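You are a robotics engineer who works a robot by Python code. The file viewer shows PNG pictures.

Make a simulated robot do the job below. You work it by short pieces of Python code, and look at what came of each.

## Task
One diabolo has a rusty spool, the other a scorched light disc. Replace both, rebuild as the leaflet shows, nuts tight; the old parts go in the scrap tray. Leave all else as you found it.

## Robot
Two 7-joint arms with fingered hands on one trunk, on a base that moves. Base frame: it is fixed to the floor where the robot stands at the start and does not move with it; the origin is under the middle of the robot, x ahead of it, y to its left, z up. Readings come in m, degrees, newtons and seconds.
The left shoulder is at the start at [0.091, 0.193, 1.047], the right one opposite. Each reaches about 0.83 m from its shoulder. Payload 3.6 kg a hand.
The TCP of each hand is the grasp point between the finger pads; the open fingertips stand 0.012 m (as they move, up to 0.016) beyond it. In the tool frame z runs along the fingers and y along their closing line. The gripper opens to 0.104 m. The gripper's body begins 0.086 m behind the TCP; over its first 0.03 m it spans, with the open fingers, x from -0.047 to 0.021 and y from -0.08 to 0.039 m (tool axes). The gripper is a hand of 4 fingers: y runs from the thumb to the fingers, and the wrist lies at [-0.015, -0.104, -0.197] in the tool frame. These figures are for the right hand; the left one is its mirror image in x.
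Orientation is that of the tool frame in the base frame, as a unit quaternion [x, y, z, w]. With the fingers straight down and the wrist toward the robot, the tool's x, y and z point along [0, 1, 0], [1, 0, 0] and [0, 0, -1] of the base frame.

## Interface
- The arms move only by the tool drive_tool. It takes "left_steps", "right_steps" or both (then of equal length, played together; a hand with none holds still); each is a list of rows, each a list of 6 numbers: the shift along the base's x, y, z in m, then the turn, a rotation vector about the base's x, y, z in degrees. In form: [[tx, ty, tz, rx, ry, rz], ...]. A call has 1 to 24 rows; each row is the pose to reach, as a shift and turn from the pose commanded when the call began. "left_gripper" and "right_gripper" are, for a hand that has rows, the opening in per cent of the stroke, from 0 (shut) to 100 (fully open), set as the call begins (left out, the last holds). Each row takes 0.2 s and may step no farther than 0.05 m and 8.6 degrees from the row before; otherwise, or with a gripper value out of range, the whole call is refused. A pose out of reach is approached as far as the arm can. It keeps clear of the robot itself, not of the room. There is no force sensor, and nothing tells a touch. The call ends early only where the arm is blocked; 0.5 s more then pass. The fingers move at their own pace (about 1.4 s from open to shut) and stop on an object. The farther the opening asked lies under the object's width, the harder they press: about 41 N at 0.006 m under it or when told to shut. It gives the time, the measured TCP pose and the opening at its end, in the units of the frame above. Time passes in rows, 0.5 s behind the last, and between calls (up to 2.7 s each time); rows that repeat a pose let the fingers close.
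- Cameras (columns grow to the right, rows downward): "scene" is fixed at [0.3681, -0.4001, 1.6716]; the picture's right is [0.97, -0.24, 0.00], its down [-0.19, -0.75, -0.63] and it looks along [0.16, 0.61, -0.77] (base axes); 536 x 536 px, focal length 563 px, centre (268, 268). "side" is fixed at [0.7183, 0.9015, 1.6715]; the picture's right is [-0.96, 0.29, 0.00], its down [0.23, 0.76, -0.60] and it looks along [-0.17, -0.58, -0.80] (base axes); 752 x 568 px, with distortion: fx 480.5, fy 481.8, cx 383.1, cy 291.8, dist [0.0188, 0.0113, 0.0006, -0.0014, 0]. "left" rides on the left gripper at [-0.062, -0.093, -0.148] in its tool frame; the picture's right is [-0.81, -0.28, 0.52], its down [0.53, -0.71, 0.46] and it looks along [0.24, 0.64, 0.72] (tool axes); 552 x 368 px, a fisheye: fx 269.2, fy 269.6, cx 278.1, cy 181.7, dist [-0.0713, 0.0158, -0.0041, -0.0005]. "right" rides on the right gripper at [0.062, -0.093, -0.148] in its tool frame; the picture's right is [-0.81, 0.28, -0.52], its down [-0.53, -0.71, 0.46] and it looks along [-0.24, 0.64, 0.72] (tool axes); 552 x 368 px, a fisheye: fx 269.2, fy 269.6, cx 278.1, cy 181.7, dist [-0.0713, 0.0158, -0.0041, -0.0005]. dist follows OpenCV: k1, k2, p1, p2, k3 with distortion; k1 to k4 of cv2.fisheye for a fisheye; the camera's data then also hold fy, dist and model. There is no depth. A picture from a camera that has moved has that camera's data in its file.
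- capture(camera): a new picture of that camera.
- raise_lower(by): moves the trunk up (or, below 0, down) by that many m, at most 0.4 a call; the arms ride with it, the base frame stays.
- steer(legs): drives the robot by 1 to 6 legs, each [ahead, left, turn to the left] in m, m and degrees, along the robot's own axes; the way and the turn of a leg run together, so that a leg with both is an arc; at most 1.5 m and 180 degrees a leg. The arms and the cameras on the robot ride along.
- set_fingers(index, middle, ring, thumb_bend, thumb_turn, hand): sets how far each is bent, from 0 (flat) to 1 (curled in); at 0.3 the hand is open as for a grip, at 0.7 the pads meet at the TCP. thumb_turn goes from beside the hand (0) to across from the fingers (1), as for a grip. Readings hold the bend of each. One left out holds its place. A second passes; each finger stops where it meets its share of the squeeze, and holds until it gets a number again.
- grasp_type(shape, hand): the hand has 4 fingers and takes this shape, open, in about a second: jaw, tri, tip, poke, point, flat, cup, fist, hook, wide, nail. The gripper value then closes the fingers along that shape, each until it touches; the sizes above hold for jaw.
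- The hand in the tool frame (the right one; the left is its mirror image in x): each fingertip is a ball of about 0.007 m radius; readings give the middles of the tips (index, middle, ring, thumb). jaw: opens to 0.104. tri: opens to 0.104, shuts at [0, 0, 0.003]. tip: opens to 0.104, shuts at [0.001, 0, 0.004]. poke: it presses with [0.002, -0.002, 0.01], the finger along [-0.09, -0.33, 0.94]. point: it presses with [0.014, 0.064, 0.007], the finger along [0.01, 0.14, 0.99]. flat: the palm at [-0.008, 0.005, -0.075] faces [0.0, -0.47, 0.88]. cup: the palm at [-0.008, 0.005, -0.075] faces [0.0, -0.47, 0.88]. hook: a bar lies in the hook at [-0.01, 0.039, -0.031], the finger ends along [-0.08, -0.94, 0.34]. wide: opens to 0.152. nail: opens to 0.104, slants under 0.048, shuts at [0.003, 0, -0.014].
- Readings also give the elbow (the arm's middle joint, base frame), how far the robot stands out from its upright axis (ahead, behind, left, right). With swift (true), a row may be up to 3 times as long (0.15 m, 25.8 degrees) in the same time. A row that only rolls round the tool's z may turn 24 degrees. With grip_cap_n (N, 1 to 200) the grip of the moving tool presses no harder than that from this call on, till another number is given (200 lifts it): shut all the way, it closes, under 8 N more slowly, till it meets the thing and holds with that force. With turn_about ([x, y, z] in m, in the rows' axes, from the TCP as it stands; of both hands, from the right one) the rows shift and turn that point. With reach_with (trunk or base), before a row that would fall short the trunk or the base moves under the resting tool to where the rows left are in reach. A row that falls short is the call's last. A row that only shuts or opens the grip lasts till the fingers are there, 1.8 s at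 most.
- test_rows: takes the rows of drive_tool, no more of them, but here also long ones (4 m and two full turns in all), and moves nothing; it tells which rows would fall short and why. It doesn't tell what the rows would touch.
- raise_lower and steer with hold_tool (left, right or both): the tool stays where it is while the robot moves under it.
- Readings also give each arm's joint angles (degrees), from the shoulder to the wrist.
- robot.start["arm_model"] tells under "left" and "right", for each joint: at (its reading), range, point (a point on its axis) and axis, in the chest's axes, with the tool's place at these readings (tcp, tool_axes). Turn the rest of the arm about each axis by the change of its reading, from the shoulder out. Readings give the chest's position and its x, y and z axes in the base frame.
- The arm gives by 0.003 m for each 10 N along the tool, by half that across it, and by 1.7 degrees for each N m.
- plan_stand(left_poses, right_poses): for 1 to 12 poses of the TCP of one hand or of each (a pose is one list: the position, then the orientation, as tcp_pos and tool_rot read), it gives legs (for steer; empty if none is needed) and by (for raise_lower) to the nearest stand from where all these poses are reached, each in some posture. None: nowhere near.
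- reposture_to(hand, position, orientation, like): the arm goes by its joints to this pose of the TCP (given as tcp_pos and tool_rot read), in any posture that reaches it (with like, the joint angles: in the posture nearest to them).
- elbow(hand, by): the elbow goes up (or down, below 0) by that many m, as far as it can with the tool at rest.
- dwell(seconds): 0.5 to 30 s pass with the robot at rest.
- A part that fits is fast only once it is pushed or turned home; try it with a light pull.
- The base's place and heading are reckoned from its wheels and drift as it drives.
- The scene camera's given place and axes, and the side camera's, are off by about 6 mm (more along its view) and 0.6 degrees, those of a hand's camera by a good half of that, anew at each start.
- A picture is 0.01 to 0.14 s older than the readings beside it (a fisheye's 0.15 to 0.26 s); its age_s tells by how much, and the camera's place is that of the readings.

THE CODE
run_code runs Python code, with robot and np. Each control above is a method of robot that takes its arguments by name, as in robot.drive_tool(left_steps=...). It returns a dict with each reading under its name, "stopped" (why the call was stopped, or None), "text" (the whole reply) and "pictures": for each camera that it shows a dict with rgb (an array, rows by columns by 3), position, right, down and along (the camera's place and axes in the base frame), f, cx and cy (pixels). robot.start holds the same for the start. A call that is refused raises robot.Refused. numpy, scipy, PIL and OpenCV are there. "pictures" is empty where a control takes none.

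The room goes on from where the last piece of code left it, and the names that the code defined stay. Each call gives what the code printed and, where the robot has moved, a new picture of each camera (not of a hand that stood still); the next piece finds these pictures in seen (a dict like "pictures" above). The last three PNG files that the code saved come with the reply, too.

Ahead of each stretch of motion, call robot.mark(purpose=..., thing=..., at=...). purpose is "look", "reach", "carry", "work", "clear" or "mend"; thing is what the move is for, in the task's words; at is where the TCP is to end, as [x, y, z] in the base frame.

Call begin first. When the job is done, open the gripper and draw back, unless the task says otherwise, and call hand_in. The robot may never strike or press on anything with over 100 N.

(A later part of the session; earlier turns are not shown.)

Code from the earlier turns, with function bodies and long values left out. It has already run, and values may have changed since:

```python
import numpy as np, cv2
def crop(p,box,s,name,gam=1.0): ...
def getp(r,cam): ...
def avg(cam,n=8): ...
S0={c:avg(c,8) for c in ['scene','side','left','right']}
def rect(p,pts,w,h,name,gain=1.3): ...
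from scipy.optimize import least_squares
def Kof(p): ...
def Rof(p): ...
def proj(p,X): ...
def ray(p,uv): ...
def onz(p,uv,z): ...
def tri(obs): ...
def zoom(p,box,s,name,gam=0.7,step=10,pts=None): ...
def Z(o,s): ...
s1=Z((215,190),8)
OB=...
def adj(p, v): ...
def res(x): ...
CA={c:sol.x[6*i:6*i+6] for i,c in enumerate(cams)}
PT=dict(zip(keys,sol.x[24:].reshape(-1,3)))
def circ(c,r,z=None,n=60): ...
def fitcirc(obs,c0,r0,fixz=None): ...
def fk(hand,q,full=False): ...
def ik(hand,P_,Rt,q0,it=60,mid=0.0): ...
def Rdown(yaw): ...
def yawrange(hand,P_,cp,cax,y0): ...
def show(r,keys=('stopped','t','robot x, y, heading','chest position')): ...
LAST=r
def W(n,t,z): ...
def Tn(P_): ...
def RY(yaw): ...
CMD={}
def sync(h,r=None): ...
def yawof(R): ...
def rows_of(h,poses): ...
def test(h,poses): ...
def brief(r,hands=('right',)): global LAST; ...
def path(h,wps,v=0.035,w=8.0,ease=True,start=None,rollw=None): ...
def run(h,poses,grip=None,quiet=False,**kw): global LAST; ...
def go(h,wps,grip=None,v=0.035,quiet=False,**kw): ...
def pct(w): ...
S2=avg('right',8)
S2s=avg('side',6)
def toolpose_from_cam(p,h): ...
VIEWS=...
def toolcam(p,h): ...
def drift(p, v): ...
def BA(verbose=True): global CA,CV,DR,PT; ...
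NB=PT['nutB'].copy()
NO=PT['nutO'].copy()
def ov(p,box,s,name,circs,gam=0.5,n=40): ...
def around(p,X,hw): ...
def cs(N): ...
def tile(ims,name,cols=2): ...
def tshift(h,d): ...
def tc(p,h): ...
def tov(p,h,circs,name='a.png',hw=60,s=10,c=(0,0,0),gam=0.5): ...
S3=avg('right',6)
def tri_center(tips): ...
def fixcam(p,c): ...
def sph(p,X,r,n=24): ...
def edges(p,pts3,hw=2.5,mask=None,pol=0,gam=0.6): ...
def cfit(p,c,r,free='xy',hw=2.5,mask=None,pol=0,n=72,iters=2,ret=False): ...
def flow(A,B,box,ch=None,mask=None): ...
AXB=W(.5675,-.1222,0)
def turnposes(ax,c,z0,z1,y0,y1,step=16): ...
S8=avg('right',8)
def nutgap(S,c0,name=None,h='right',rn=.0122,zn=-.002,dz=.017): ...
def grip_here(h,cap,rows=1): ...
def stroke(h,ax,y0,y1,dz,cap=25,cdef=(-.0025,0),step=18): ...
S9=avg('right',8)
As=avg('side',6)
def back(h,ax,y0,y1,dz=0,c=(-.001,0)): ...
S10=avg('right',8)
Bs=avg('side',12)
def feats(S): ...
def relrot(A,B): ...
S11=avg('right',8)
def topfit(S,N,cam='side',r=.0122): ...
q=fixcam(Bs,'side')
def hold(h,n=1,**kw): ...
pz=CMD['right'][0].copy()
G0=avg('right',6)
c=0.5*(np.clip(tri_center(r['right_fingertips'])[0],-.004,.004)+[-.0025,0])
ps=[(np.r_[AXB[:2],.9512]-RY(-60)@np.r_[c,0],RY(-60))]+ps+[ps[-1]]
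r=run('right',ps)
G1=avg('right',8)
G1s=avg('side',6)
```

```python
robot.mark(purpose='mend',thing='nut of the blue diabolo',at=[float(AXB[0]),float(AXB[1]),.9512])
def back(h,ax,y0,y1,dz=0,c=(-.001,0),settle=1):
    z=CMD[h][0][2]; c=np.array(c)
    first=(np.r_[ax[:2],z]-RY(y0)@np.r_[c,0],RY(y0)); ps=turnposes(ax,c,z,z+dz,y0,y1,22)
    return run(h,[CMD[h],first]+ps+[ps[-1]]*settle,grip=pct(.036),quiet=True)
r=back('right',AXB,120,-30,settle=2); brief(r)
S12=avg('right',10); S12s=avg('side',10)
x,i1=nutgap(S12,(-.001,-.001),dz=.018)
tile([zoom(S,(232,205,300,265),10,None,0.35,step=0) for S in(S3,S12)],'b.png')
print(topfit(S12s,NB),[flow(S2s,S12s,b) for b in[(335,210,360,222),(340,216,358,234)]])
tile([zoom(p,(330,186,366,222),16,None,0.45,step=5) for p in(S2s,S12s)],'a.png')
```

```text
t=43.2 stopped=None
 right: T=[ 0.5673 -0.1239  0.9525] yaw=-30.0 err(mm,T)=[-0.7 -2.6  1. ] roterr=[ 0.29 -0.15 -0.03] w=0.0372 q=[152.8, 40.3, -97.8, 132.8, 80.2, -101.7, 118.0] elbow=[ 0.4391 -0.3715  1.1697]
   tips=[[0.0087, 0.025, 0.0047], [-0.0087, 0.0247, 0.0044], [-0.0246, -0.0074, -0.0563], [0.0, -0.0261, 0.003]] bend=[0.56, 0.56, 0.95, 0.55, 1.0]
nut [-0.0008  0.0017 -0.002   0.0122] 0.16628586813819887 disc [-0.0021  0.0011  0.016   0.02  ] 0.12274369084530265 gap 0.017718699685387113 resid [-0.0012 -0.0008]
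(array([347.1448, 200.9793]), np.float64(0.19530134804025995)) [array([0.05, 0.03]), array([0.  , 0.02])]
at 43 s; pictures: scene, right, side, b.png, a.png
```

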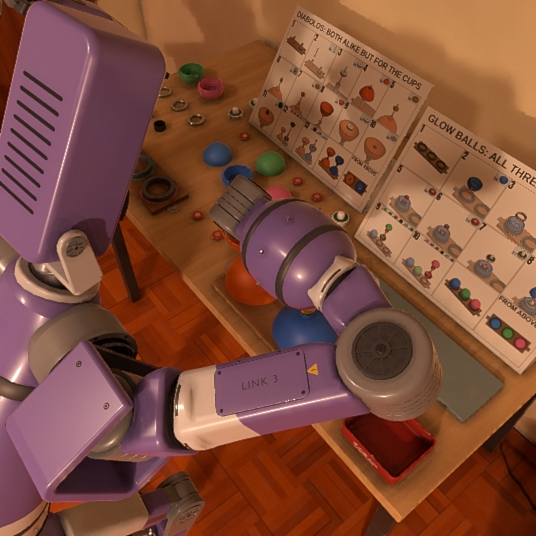

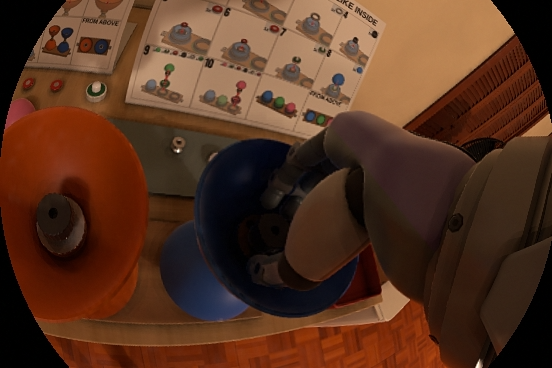

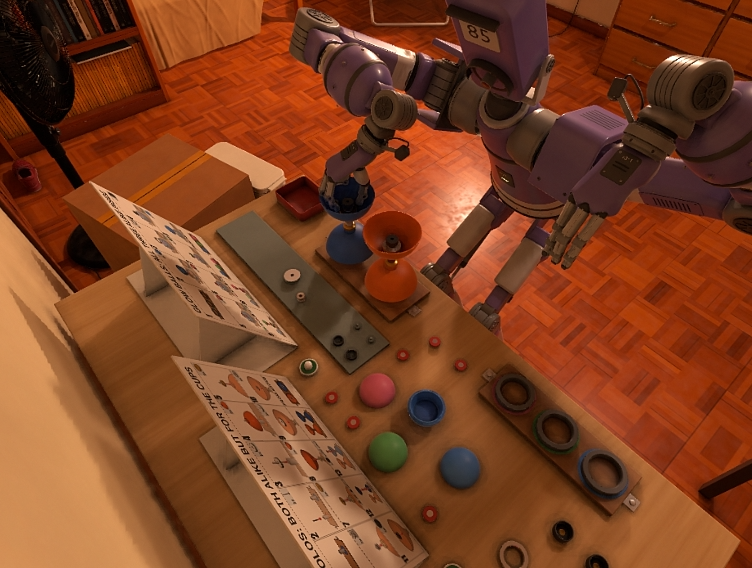

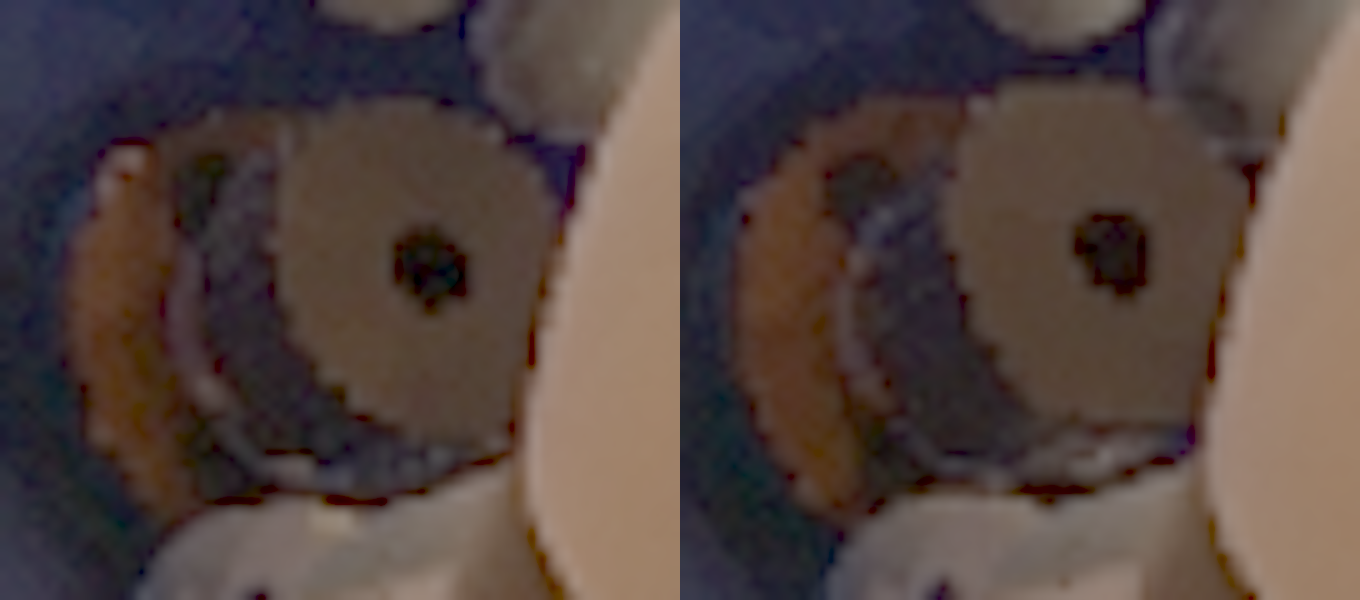

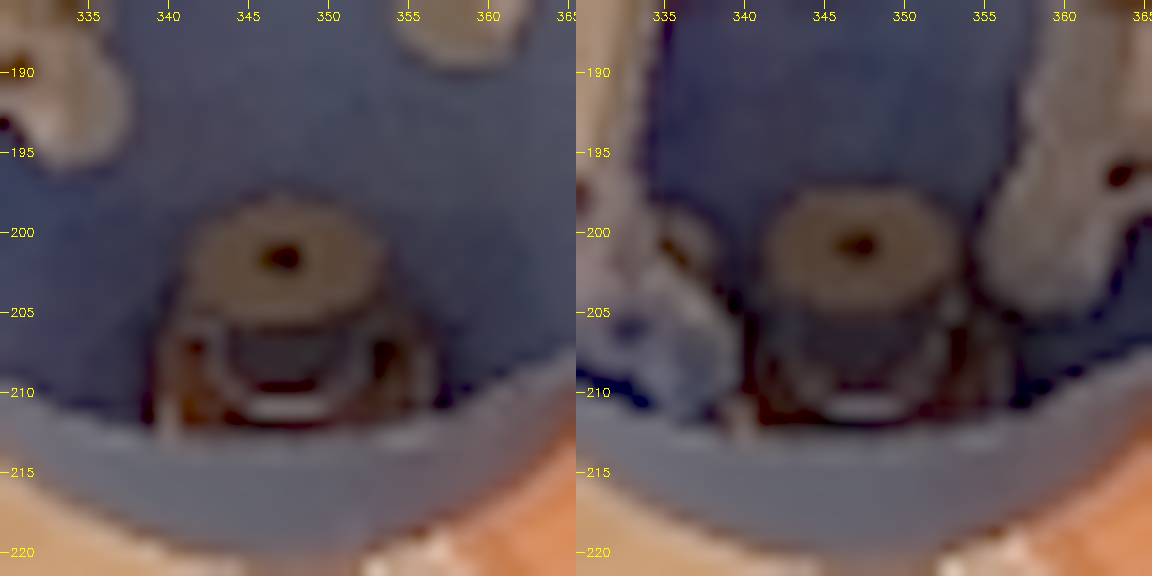

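```python
LOWB=(322,236,362,268)
print('earlier',flow(S2s,As,LOWB),flow(S2s,G1s,LOWB))
robot.mark(purpose='work',thing='nut of the blue diabolo',at=[float(AXB[0]),float(AXB[1]),.954])
def stroke(h,ax,y0,y1,z0,z1,cap=15,cdef=(-.002,-.0005),step=20,pull=0):
    c=np.array(cdef)
    p0=(np.r_[ax[:2],z0]-RY(y0)@np.r_[c,0],RY(y0))
    if np.linalg.norm(p0[0]-CMD[h][0])>.0012: run(h,[p0],quiet=True)
    r=run(h,[CMD[h]],grip=0,grip_cap_n=cap,quiet=True); c1=tri_center(r[h+'_fingertips'])
    ps=turnposes(ax,c,z0,z1,y0,y1,step)
    if pull: ps+=[(ps[-1][0]+[0,0,pull],ps[-1][1])]*2
    r=run(h,ps,quiet=True); c2=tri_center(r[h+'_fingertips']); print('grip',c1[0],round(c1[1],4),'->',c2[0],round(c2[1],4),r[h+'_gripper_width'],r[h+'_joint angles'])
    return r
r=stroke('right',AXB,-30,140,.953,.9535,pull=.003)
Bs=avg('side',6); print('lower cup',flow(S2s,Bs,LOWB))
```

```text
earlier [0.08 0.07] [0.06 0.13]
grip [-0.001  -0.0018] 0.0191 -> [-0.0007 -0.0008] 0.0176 0.0173 [131.5, 42.4, -82.2, 93.2, 133.1, -98.7, -81.7]
lower cup [0.1 0.1]
at 48 s; pictures: scene, right, side
```

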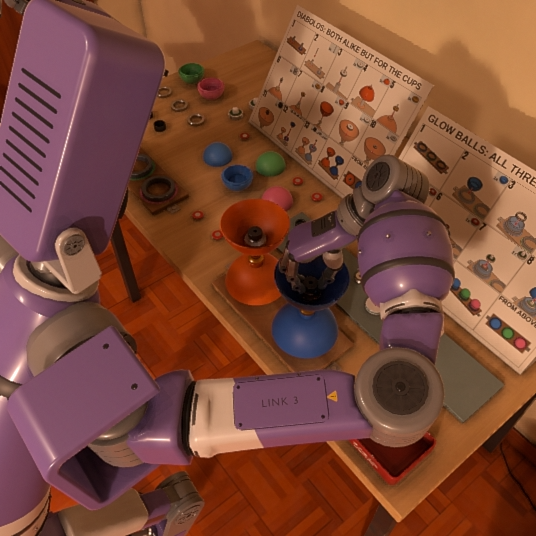

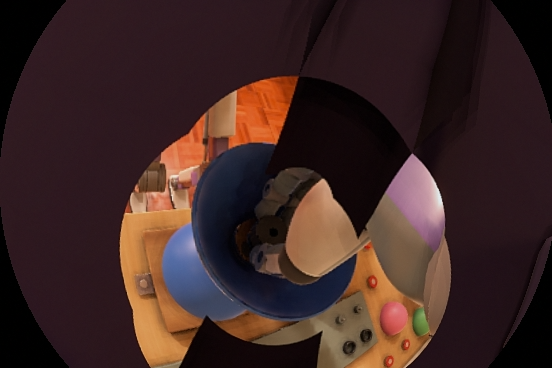

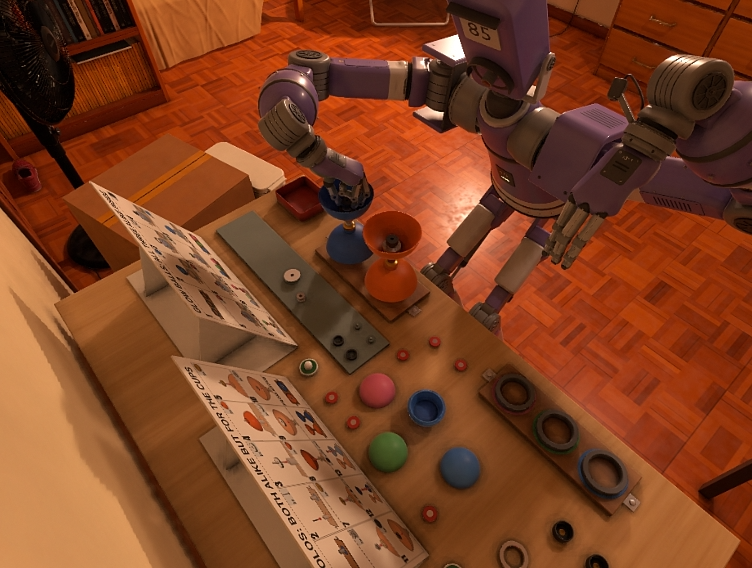

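```python
brief(LAST)
B=avg('right',8); Bc=avg('scene',8)
x,i1=nutgap(B,(-.001,-.001),dz=.021)
tile([i1,zoom(Bs,(325,185,370,245),12,None,0.45,step=5),zoom(Bc,(285,262,335,322),12,None,.45,step=5),zoom(S0['scene'],(285,262,335,322),12,None,.45,step=5)],'a.png')
print([flow(S2s,Bs,b) for b in[(335,210,360,222),(340,216,358,234)]])
```

```text
t=48.1 stopped=None
 right: T=[ 0.5657 -0.1236  0.9537] yaw=140.0 err(mm,T)=[-0.1 -0.2 -2.8] roterr=[-0.11 -0.03  0.03] w=0.0173 q=[131.5, 42.4, -82.2, 93.2, 133.1, -98.7, -81.7] elbow=[ 0.4559 -0.3837  1.0901]
   tips=[[0.01, 0.0131, 0.004], [-0.0099, 0.0142, 0.0038], [-0.0255, -0.004, -0.0659], [0.0002, -0.0183, 0.0029]] bend=[0.65, 0.65, 1.0, 0.62, 1.0]
nut [ 0.0001  0.0001 -0.002   0.0122] 0.27219115297898167 disc [-0.0013  0.0011  0.019   0.02  ] 0.27289373852725646 gap 0.01848967702950811 resid [-0.0005 -0.0003]
[array([-0.91, -0.92]), array([-0.21, -0.33])]
at 48 s; pictures: a.png
```

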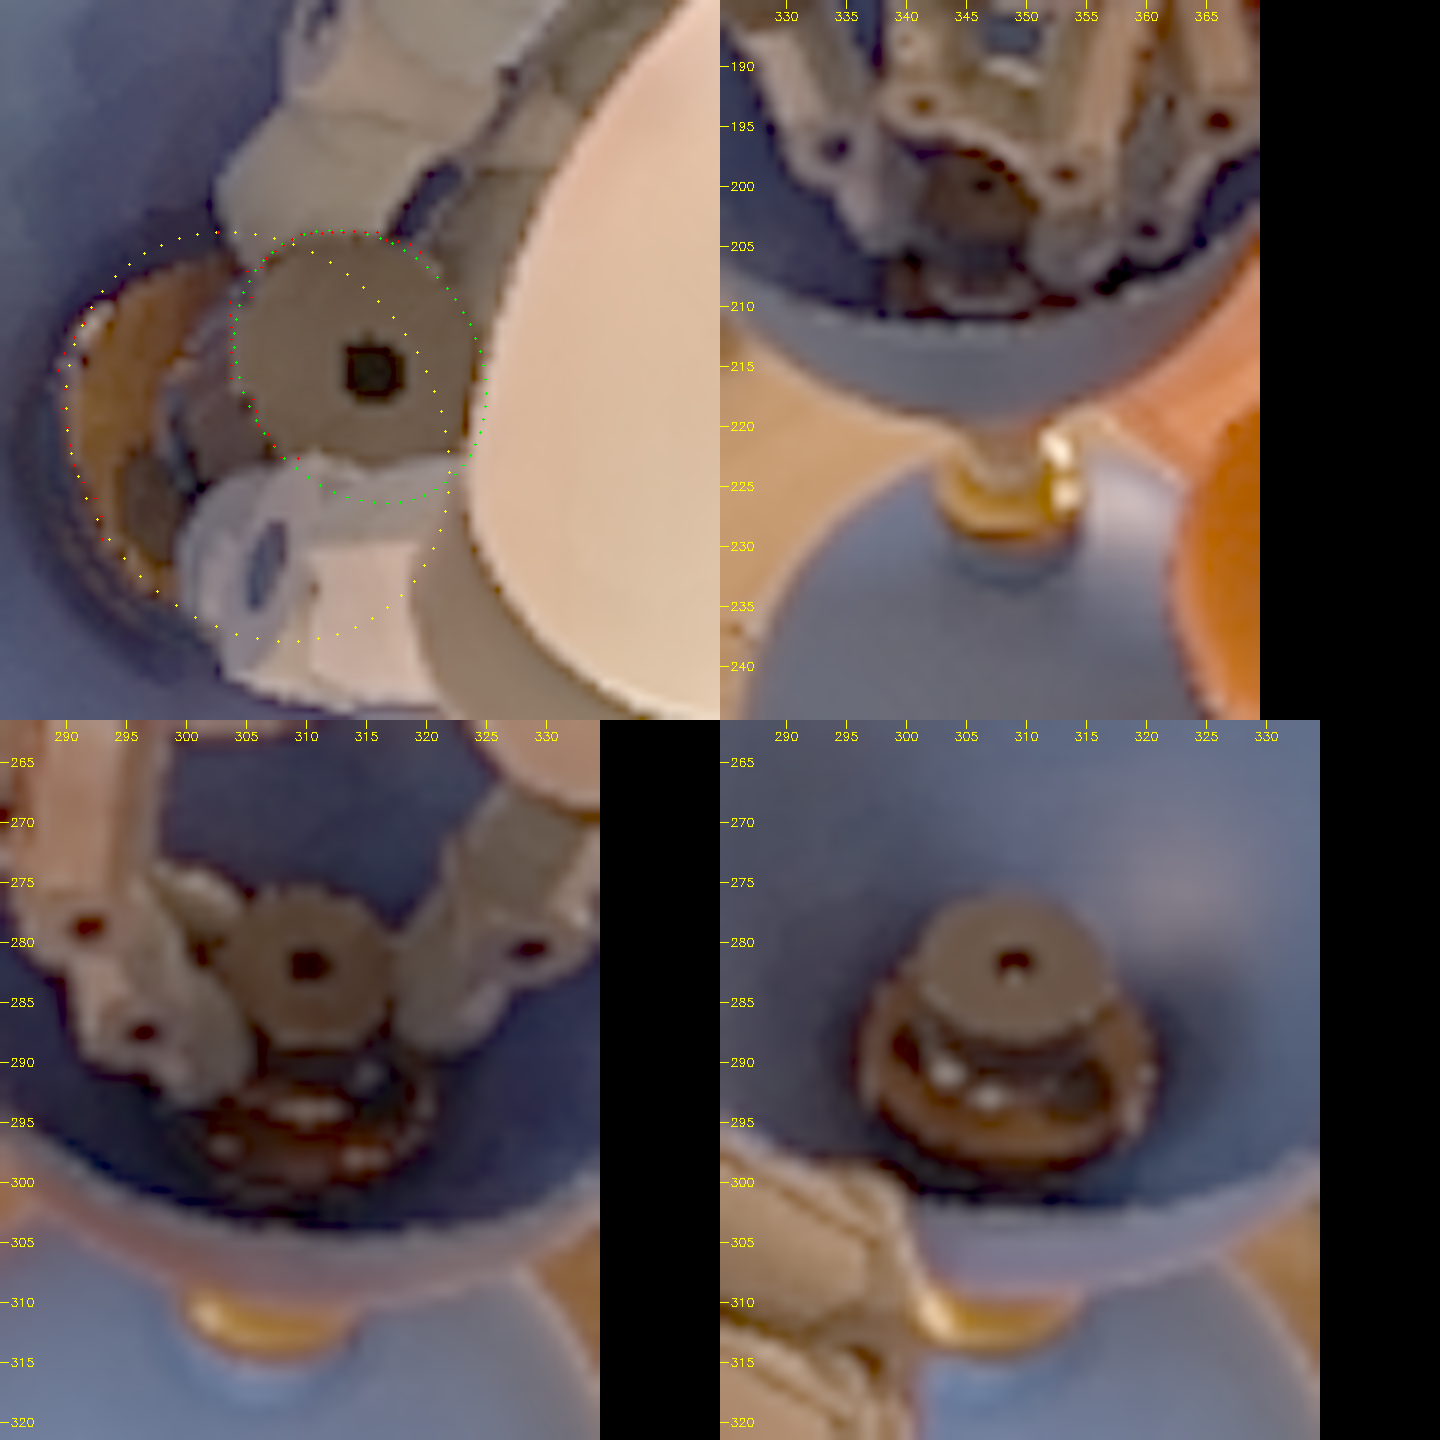

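```python
AXB=W(.5675,-.1213,0); cN=np.array([-.001,-.0007])
def zerr(h,r):
    p,R=fk(h,r[h+'_joint angles']); pf=np.array(r['chest position'])+np.array(r['chest axes']).T@p
    return round((r[h+'_tcp_pos'][2]-CMD[h][0][2])*1000,1),round((pf[2]-CMD[h][0][2])*1000,1)
def cycle(h,ax,yA,yB,ycur,z0,z1,pull=.003,cap=15):
    # release where the hand is, roll back to yA, grip, turn to yB, light pull
    run(h,[(np.r_[CMD[h][0][:2],z0],CMD[h][1])],grip=pct(.035),quiet=True) if False else None
    p0=(np.r_[ax[:2],z0]-RY(ycur)@np.r_[cN,0],RY(ycur))
    run(h,[p0,p0]+turnposes(ax,cN,z0,z0,ycur,yA,23),grip=pct(.035),quiet=True)
    r=stroke(h,ax,yA,yB,z0,z1,cap=cap,cdef=cN,step=22,pull=pull); print('  zerr',zerr(h,r)); return r
TURN=180+190+190+180+170
zc=.9535
r=cycle('right',AXB,-70,135,140,zc,zc+.0006); TURN+=205; zc+=.0006
B=avg('right',6); x,i1=nutgap(B,(-.001,-.001),dz=.021); Bc=avg('scene',6)
tile([i1,zoom(Bc,(285,262,335,322),12,None,.45,step=5)],'a.png'); print(TURN/360)
```

```text
grip [-0.0001 -0.0011] 0.0177 -> [-0.0007 -0.0003] 0.0174 0.016 [129.8, 43.6, -80.2, 94.8, 131.8, -96.3, -76.9]
  zerr (np.float64(-1.9), np.float64(-3.1))
nut [-0.0002  0.0007 -0.002   0.0122] 0.16240424942581128 disc [-0.0009  0.0016  0.019   0.02  ] 0.18276933375963034 gap 0.019251256328705155 resid [-0.0001 -0.0001]
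3.0972222222222223
at 55 s; pictures: scene, right, side, a.png
```

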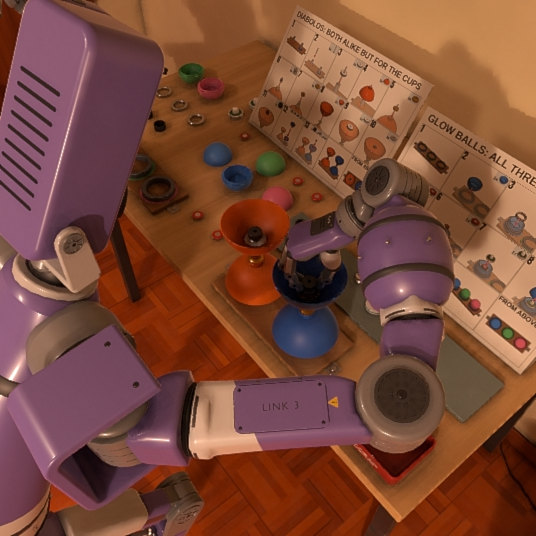

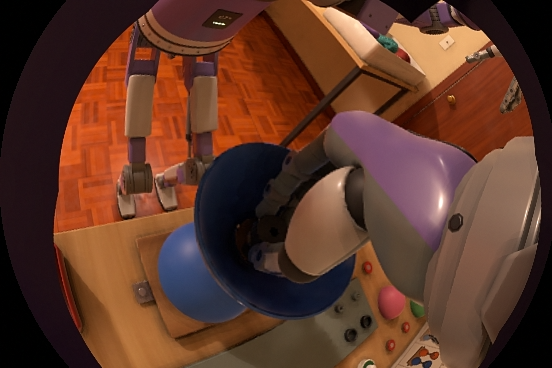

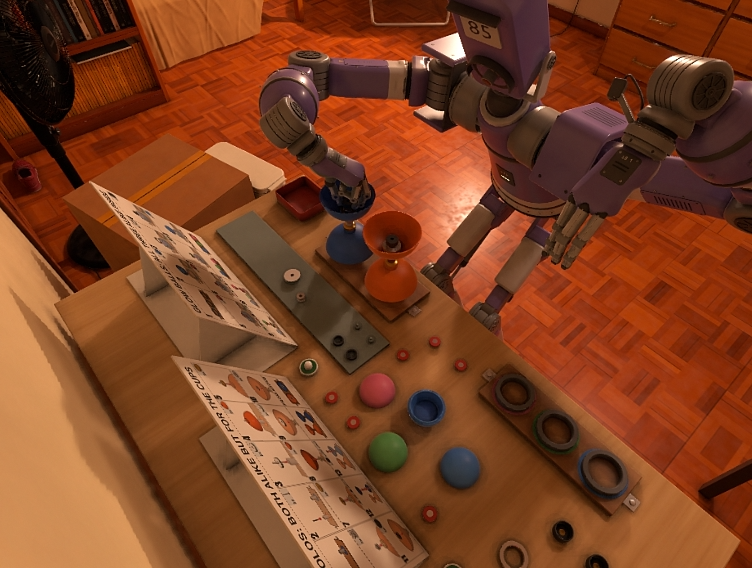

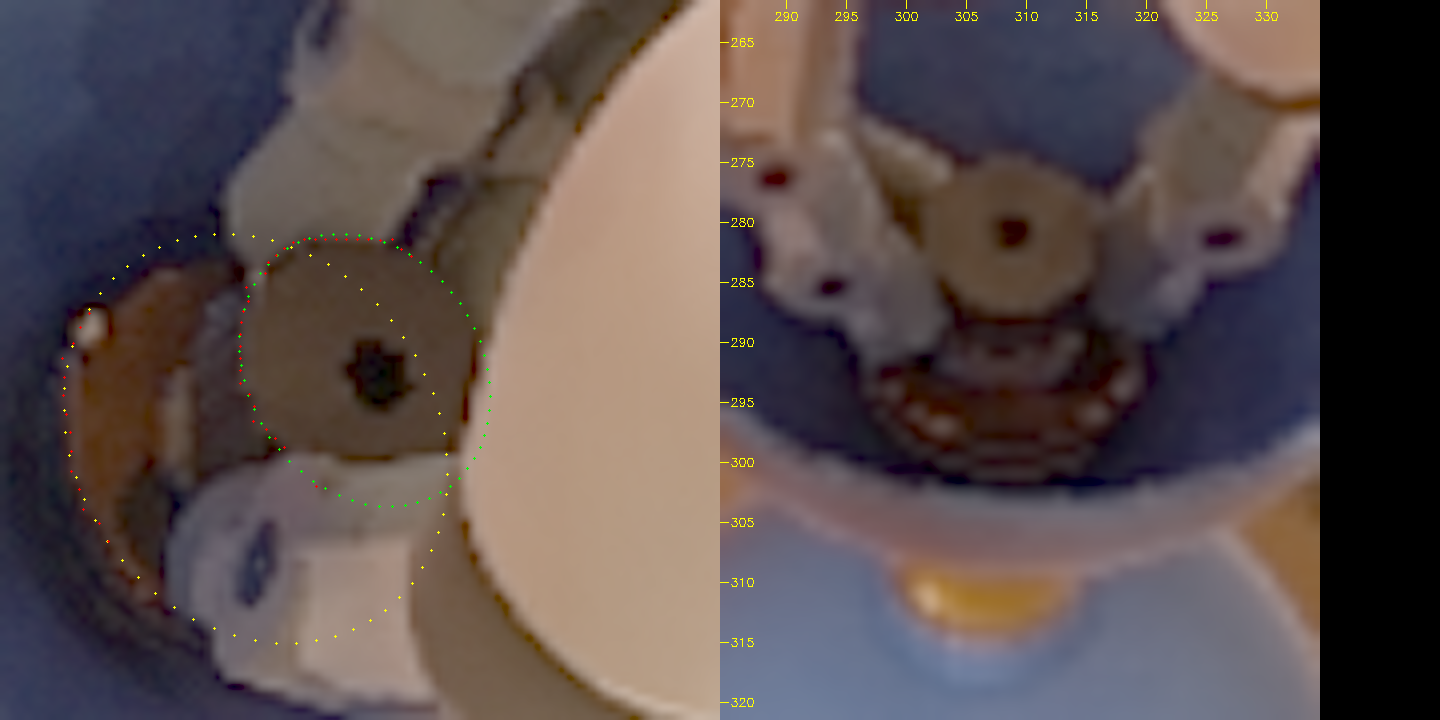

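```python
for k in range(3):
    r=cycle('right',AXB,-70,135,135,zc,zc+.0006); TURN+=205; zc+=.0006
    B=avg('right',4); x,i1=nutgap(B,(-.001,-.001),dz=.021)
    if np.mean(zerr('right',r))>-1.4: break
Bc=avg('scene',6)
tile([i1,zoom(Bc,(285,262,335,322),12,None,.45,step=5)],'a.png'); print(TURN/360)
```

```text
grip [-0.0017  0.0013] 0.017 -> [-0.0014  0.0005] 0.0175 0.017 [132.3, 43.9, -82.3, 94.8, 133.3, -95.9, -77.6]
  zerr (np.float64(-1.7), np.float64(-2.3))
nut [-0.0006 -0.0012 -0.002   0.0122] 0.09835865208703519 disc [-0.0008 -0.0028  0.019   0.02  ] 0.15588467791792515 gap 0.02295991486342179 resid [-0.0009 -0.0006]
grip [0.0013 0.0013] 0.0183 -> [0.0005 0.0005] 0.0174 0.0166 [130.4, 43.7, -80.0, 94.6, 132.3, -96.8, -77.0]
  zerr (np.float64(-0.4), np.float64(0.4))
nut [ 0.0012  0.0018 -0.002   0.0122] 0.17645890216674495 disc [-0.0003  0.0004  0.019   0.02  ] 0.2983472350828915 gap 0.021542424729959014 resid [-0.0017 -0.0011]
4.236111111111111
at 70 s; pictures: scene, right, side, a.png
```

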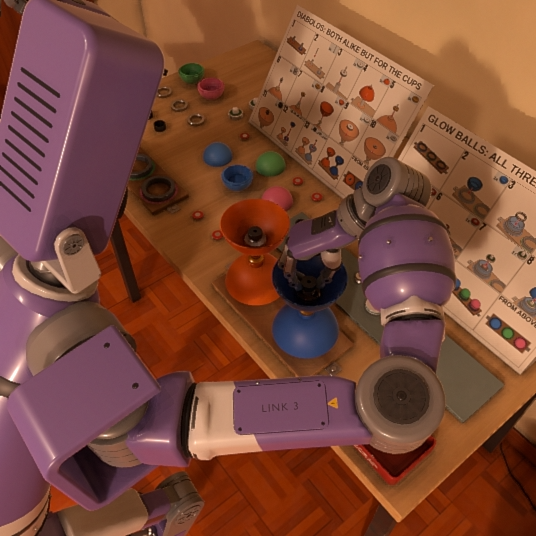

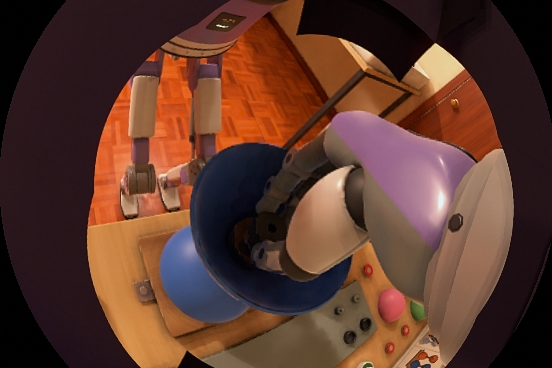

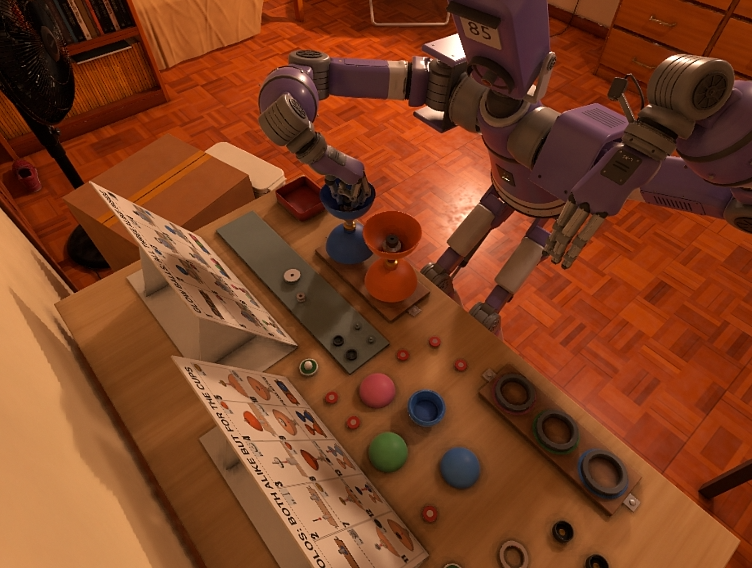

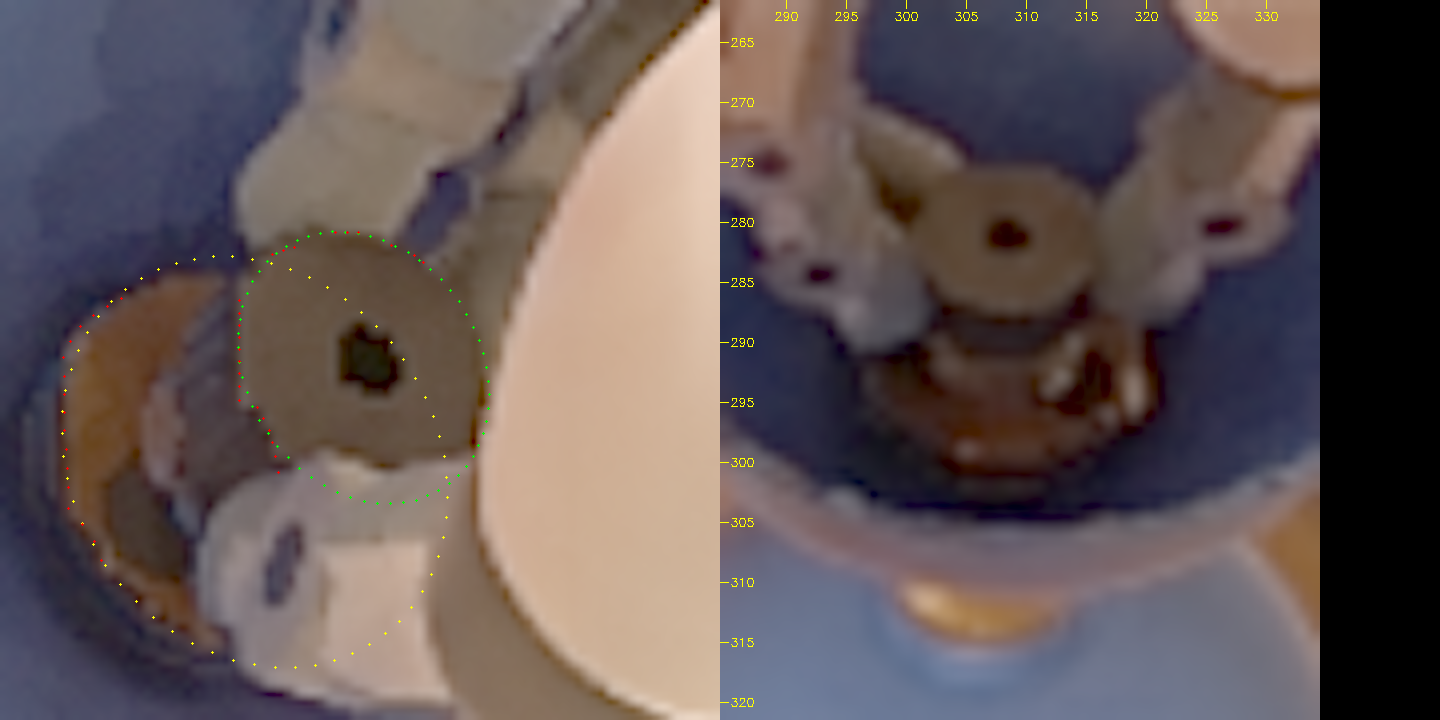

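```python
cI=np.array([.0007,.0007]); z=CMD['right'][0][2]
pp=np.r_[AXB[:2],z]-RY(135)@np.r_[cI,0]
r=run('right',[(pp+[0,0,.001],RY(135)),(pp+[0,0,.005],RY(135)),(pp+[0,0,.005],RY(135))]); print(zerr('right',r))
B=avg('right',6); Bc=avg('scene',6); Bs=avg('side',6)
tile([tov(B,'right',[circ([.0012,.0018,-.002],.0122)],None,hw=45,s=8,gam=0.35),zoom(Bc,(285,262,335,322),12,None,.45,step=5)],'a.png')
print([flow(S2s,Bs,b) for b in[(335,210,360,222),(340,216,358,234),LOWB]])
```

```text
t=70.5 stopped=None
 right: T=[ 0.5678 -0.1211  0.9629] yaw=135.0 err(mm,T)=[-0.6  0.2 -0.4] roterr=[0.11 0.02 0.04] w=0.0166 q=[130.8, 43.1, -79.7, 93.5, 132.4, -97.5, -76.7] elbow=[ 0.4565 -0.3859  1.0885]
   tips=[[0.0082, 0.0161, 0.0039], [-0.0092, 0.0149, 0.004], [-0.0252, -0.0054, -0.0658], [0.0003, -0.0169, 0.0031]] bend=[0.62, 0.64, 1.0, 0.64, 1.0]
(np.float64(-0.4), np.float64(0.3))
[array([0.04, 0.05]), array([-0.03,  0.06]), array([0.01, 0.09])]
at 70 s; pictures: scene, right, side, a.png
```

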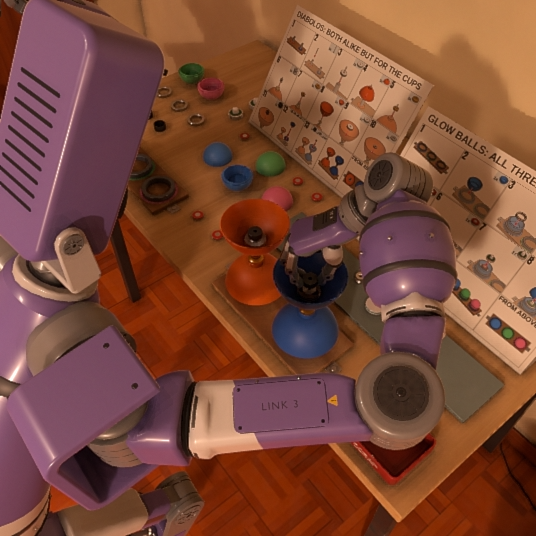

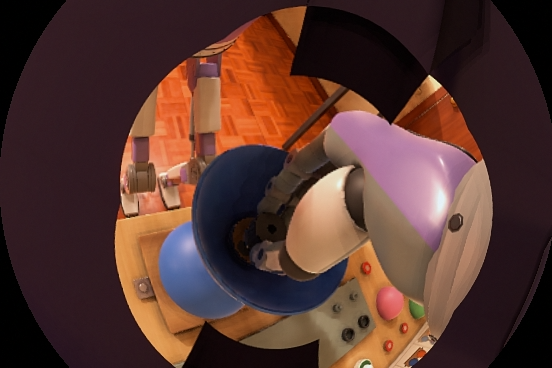

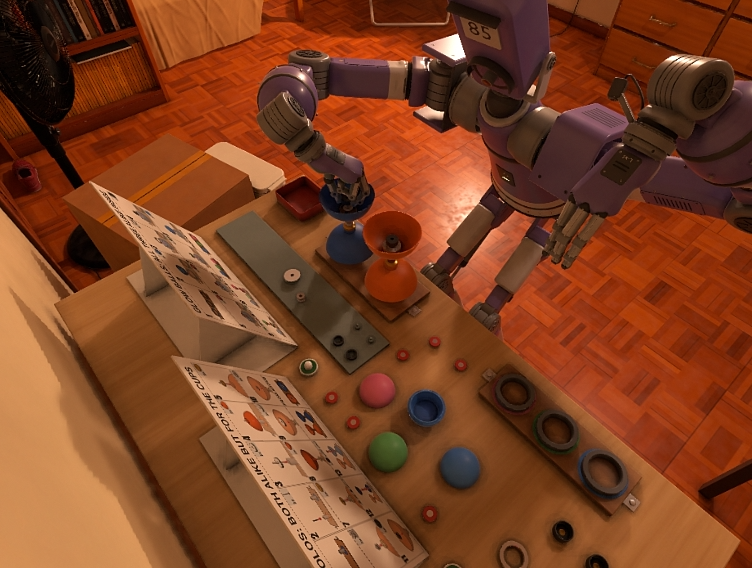

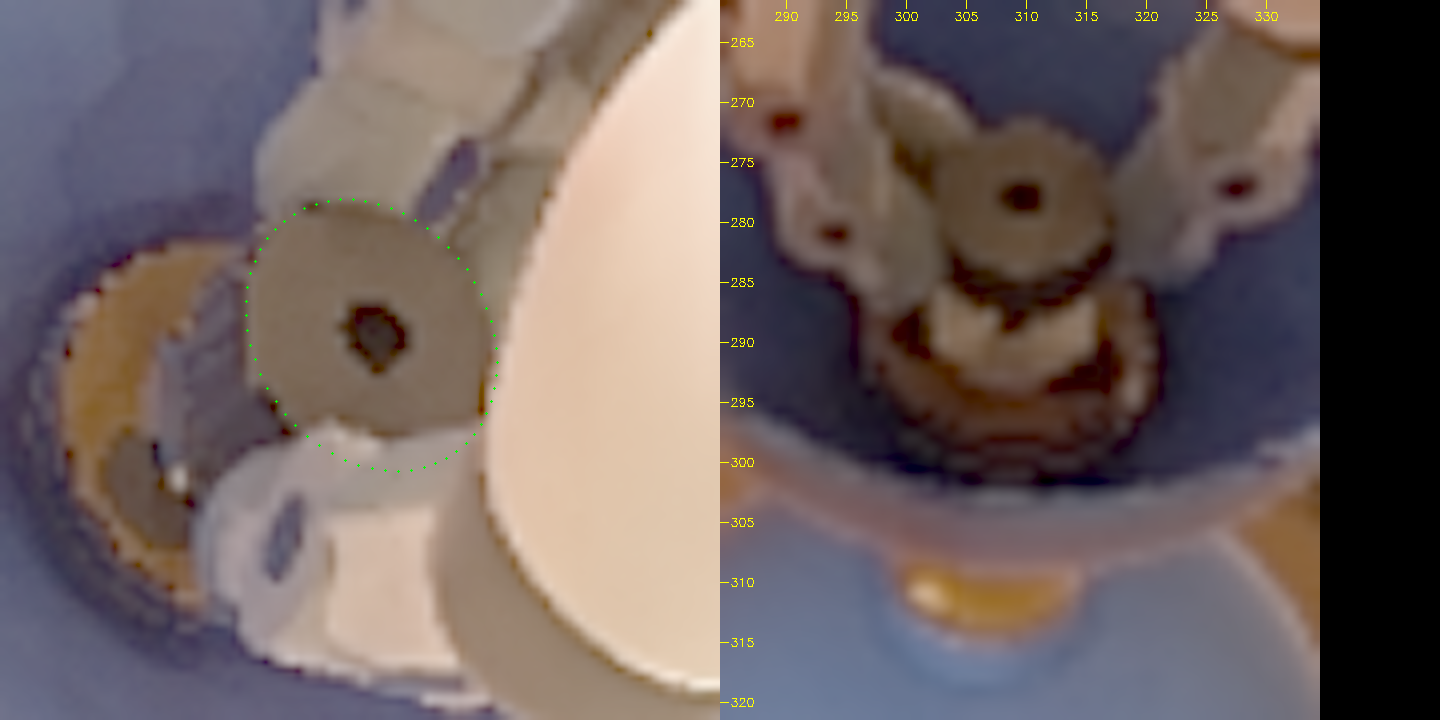

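```python
VIEWS.pop('r2'); TIPS=[]
for k in OB: OB[k].pop('r2',None)
BA(False)
NEW={'r12':S12,'g0':G0,'g1':G1}
ims=[]
for nm,S in NEW.items():
    q=adj(S,CA['right'])
    for k in PT:
        u,v=proj(q,PT[k])[0]
        if 12<u<540 and 12<v<356 and (PT[k]-q['position'])@q['along']>0 and k not in('nutB',):
            bx=(int(u)-12,int(v)-12,int(u)+13,int(v)+13)
            im=ov(q,bx,8,None,[PT[k][None]],0.5); cv2.putText(im,f'{nm} {k} {bx[0]},{bx[1]}',(2,12),0,.42,(255,255,0),1); ims.append(im)
print(len(ims)); tile(ims,'a.png',7)
```

```text
47
at 70 s; pictures: a.png
```

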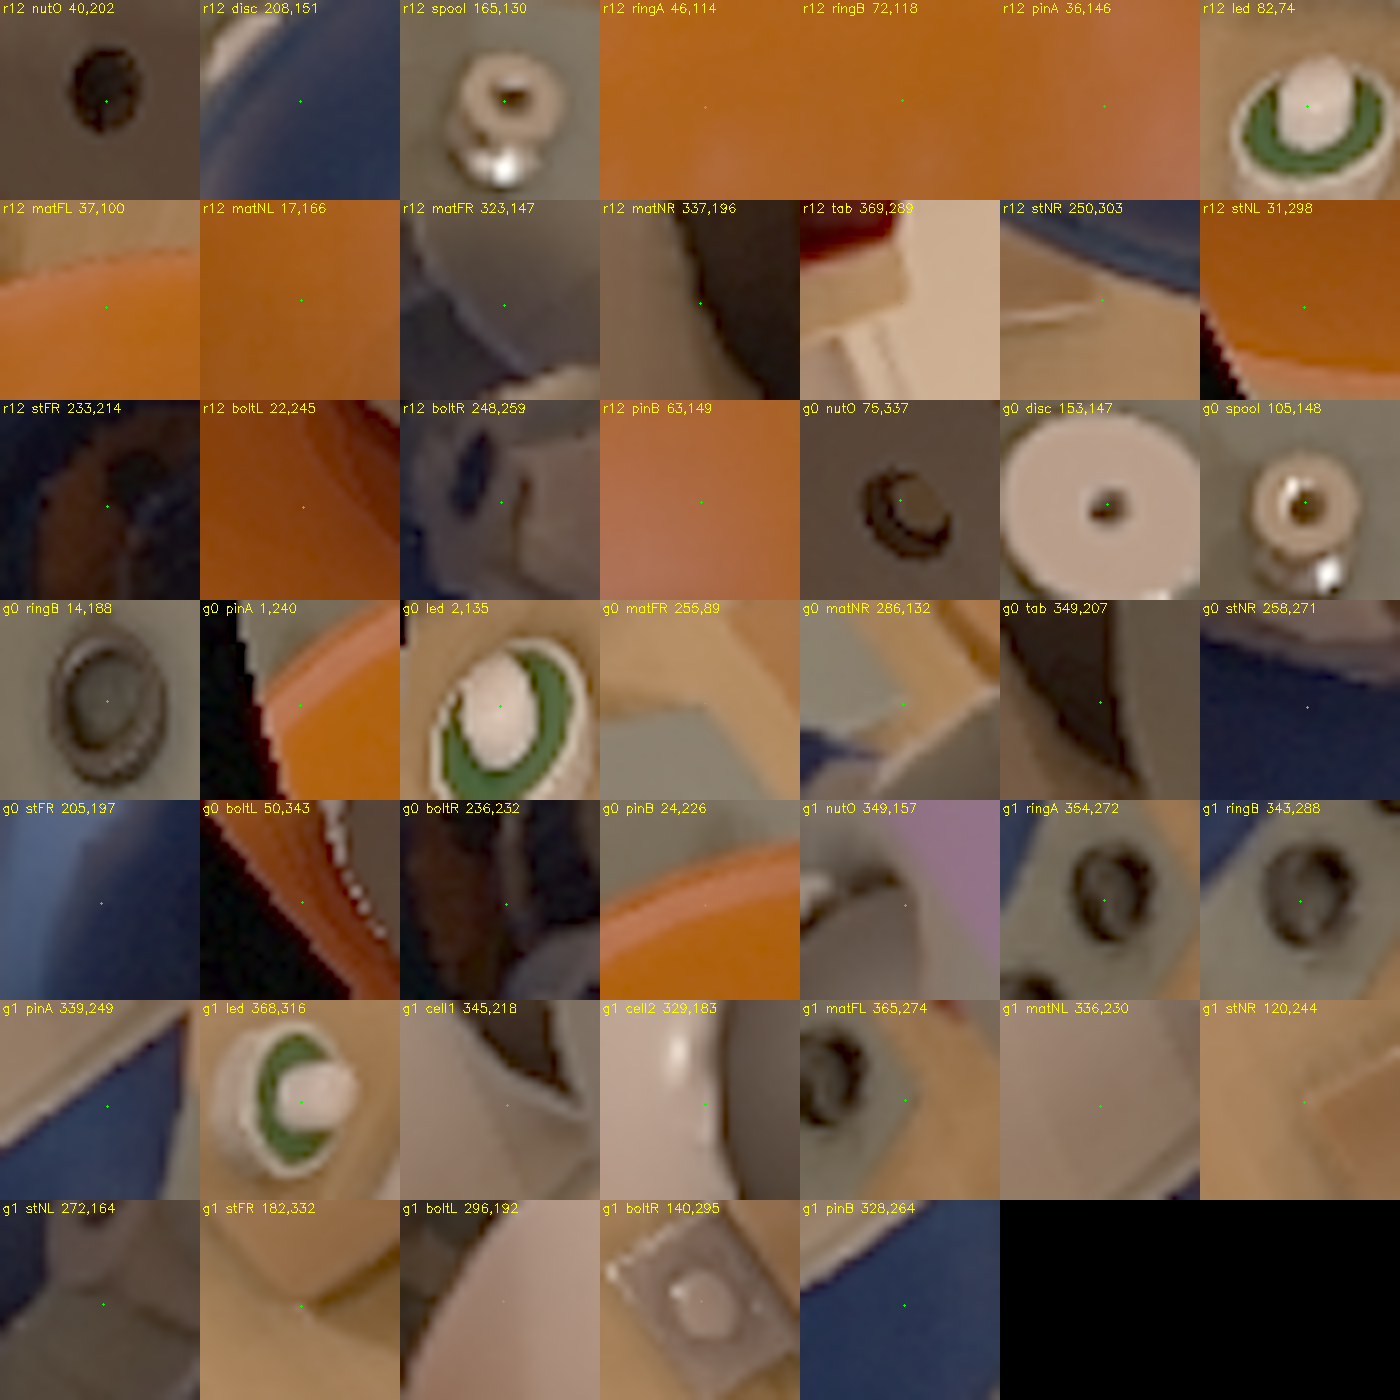

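```python
def TT(x,y,bx): return Z(bx,8)(x,y)
for v,dd in {'r12':dict(nutO=(105,89,(40,202)),spool=(111,100,(165,130)),led=(114,100,(82,74))),
 'g0':dict(nutO=(106,113,(75,337)),disc=(107,108,(153,147)),spool=(105,106,(105,148)),ringB=(108,108,(14,188)),led=(98,108,(2,135)),matFR=(106,105,(255,89)),matNR=(108,105,(286,132))),
 'g1':dict(ringA=(112,92,(354,272)),ringB=(108,94,(343,288)),led=(115,97,(368,316)),matFL=(120,95,(365,274)),stNR=(116,105,(120,244)),stFR=(108,100,(182,332)),boltR=(104,105,(140,295)))}.items():
    VIEWS[v]=(NEW[v],'right',1)
    for k,t_ in dd.items(): OB[k][v]=TT(*t_)
OB['nutB']['scene']=s1(757,741); OB['nutO']['scene']=s1(322,332)
def ballfit(S,h,X,r=.0075,amin=20,amax=200):
    q=tc(S,h); pts=sph(q,np.array(X,float),r,48); uc=proj(q,X)[0]
    def mk(uv,i):
        a=np.degrees(np.arctan2(uv[1]-uc[1],(uv[0]-uc[0])*(1 if h=='right' else -1)))%360; return amin<a<amax
    E=edges(q,pts,3,mk,pol=-1); uv=np.array([e[0] for e in E])
    s=least_squares(lambda x:np.linalg.norm(uv-x[:2],axis=1)-x[2],np.r_[uc,11],loss='cauchy',f_scale=.3); return s.x,uc,uv
ims=[]
for S,tp in((S12,[[.0087,.025,.004],[-.0087,.025,.004]]),(S9,[[.0087,.0246,.004],[-.0087,.0246,.004]])):
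    im=zoom(S,(255,180,305,225),14,None,.45,step=5)
    for X,am in zip(tp,(20,80)):
        x,uc,uv=ballfit(S,'right',X,amin=am); print(x,uc)
        for u in uv: cv2.circle(im,(int((u[0]-255+.5)*14),int((u[1]-180+.5)*14)),1,(255,0,0),-1)
    ims.append(im)
tile(ims,'a.png')
```

```text
[269.1998 199.0834   9.806 ] [270.0152 200.358 ]
[287.0104 211.6021   8.6864] [288.857  212.1553]
[269.4396 199.3629   9.8398] [269.8574 200.7681]
[288.4793 211.3419  10.1039] [288.725  212.5686]
at 70 s; pictures: a.png
```

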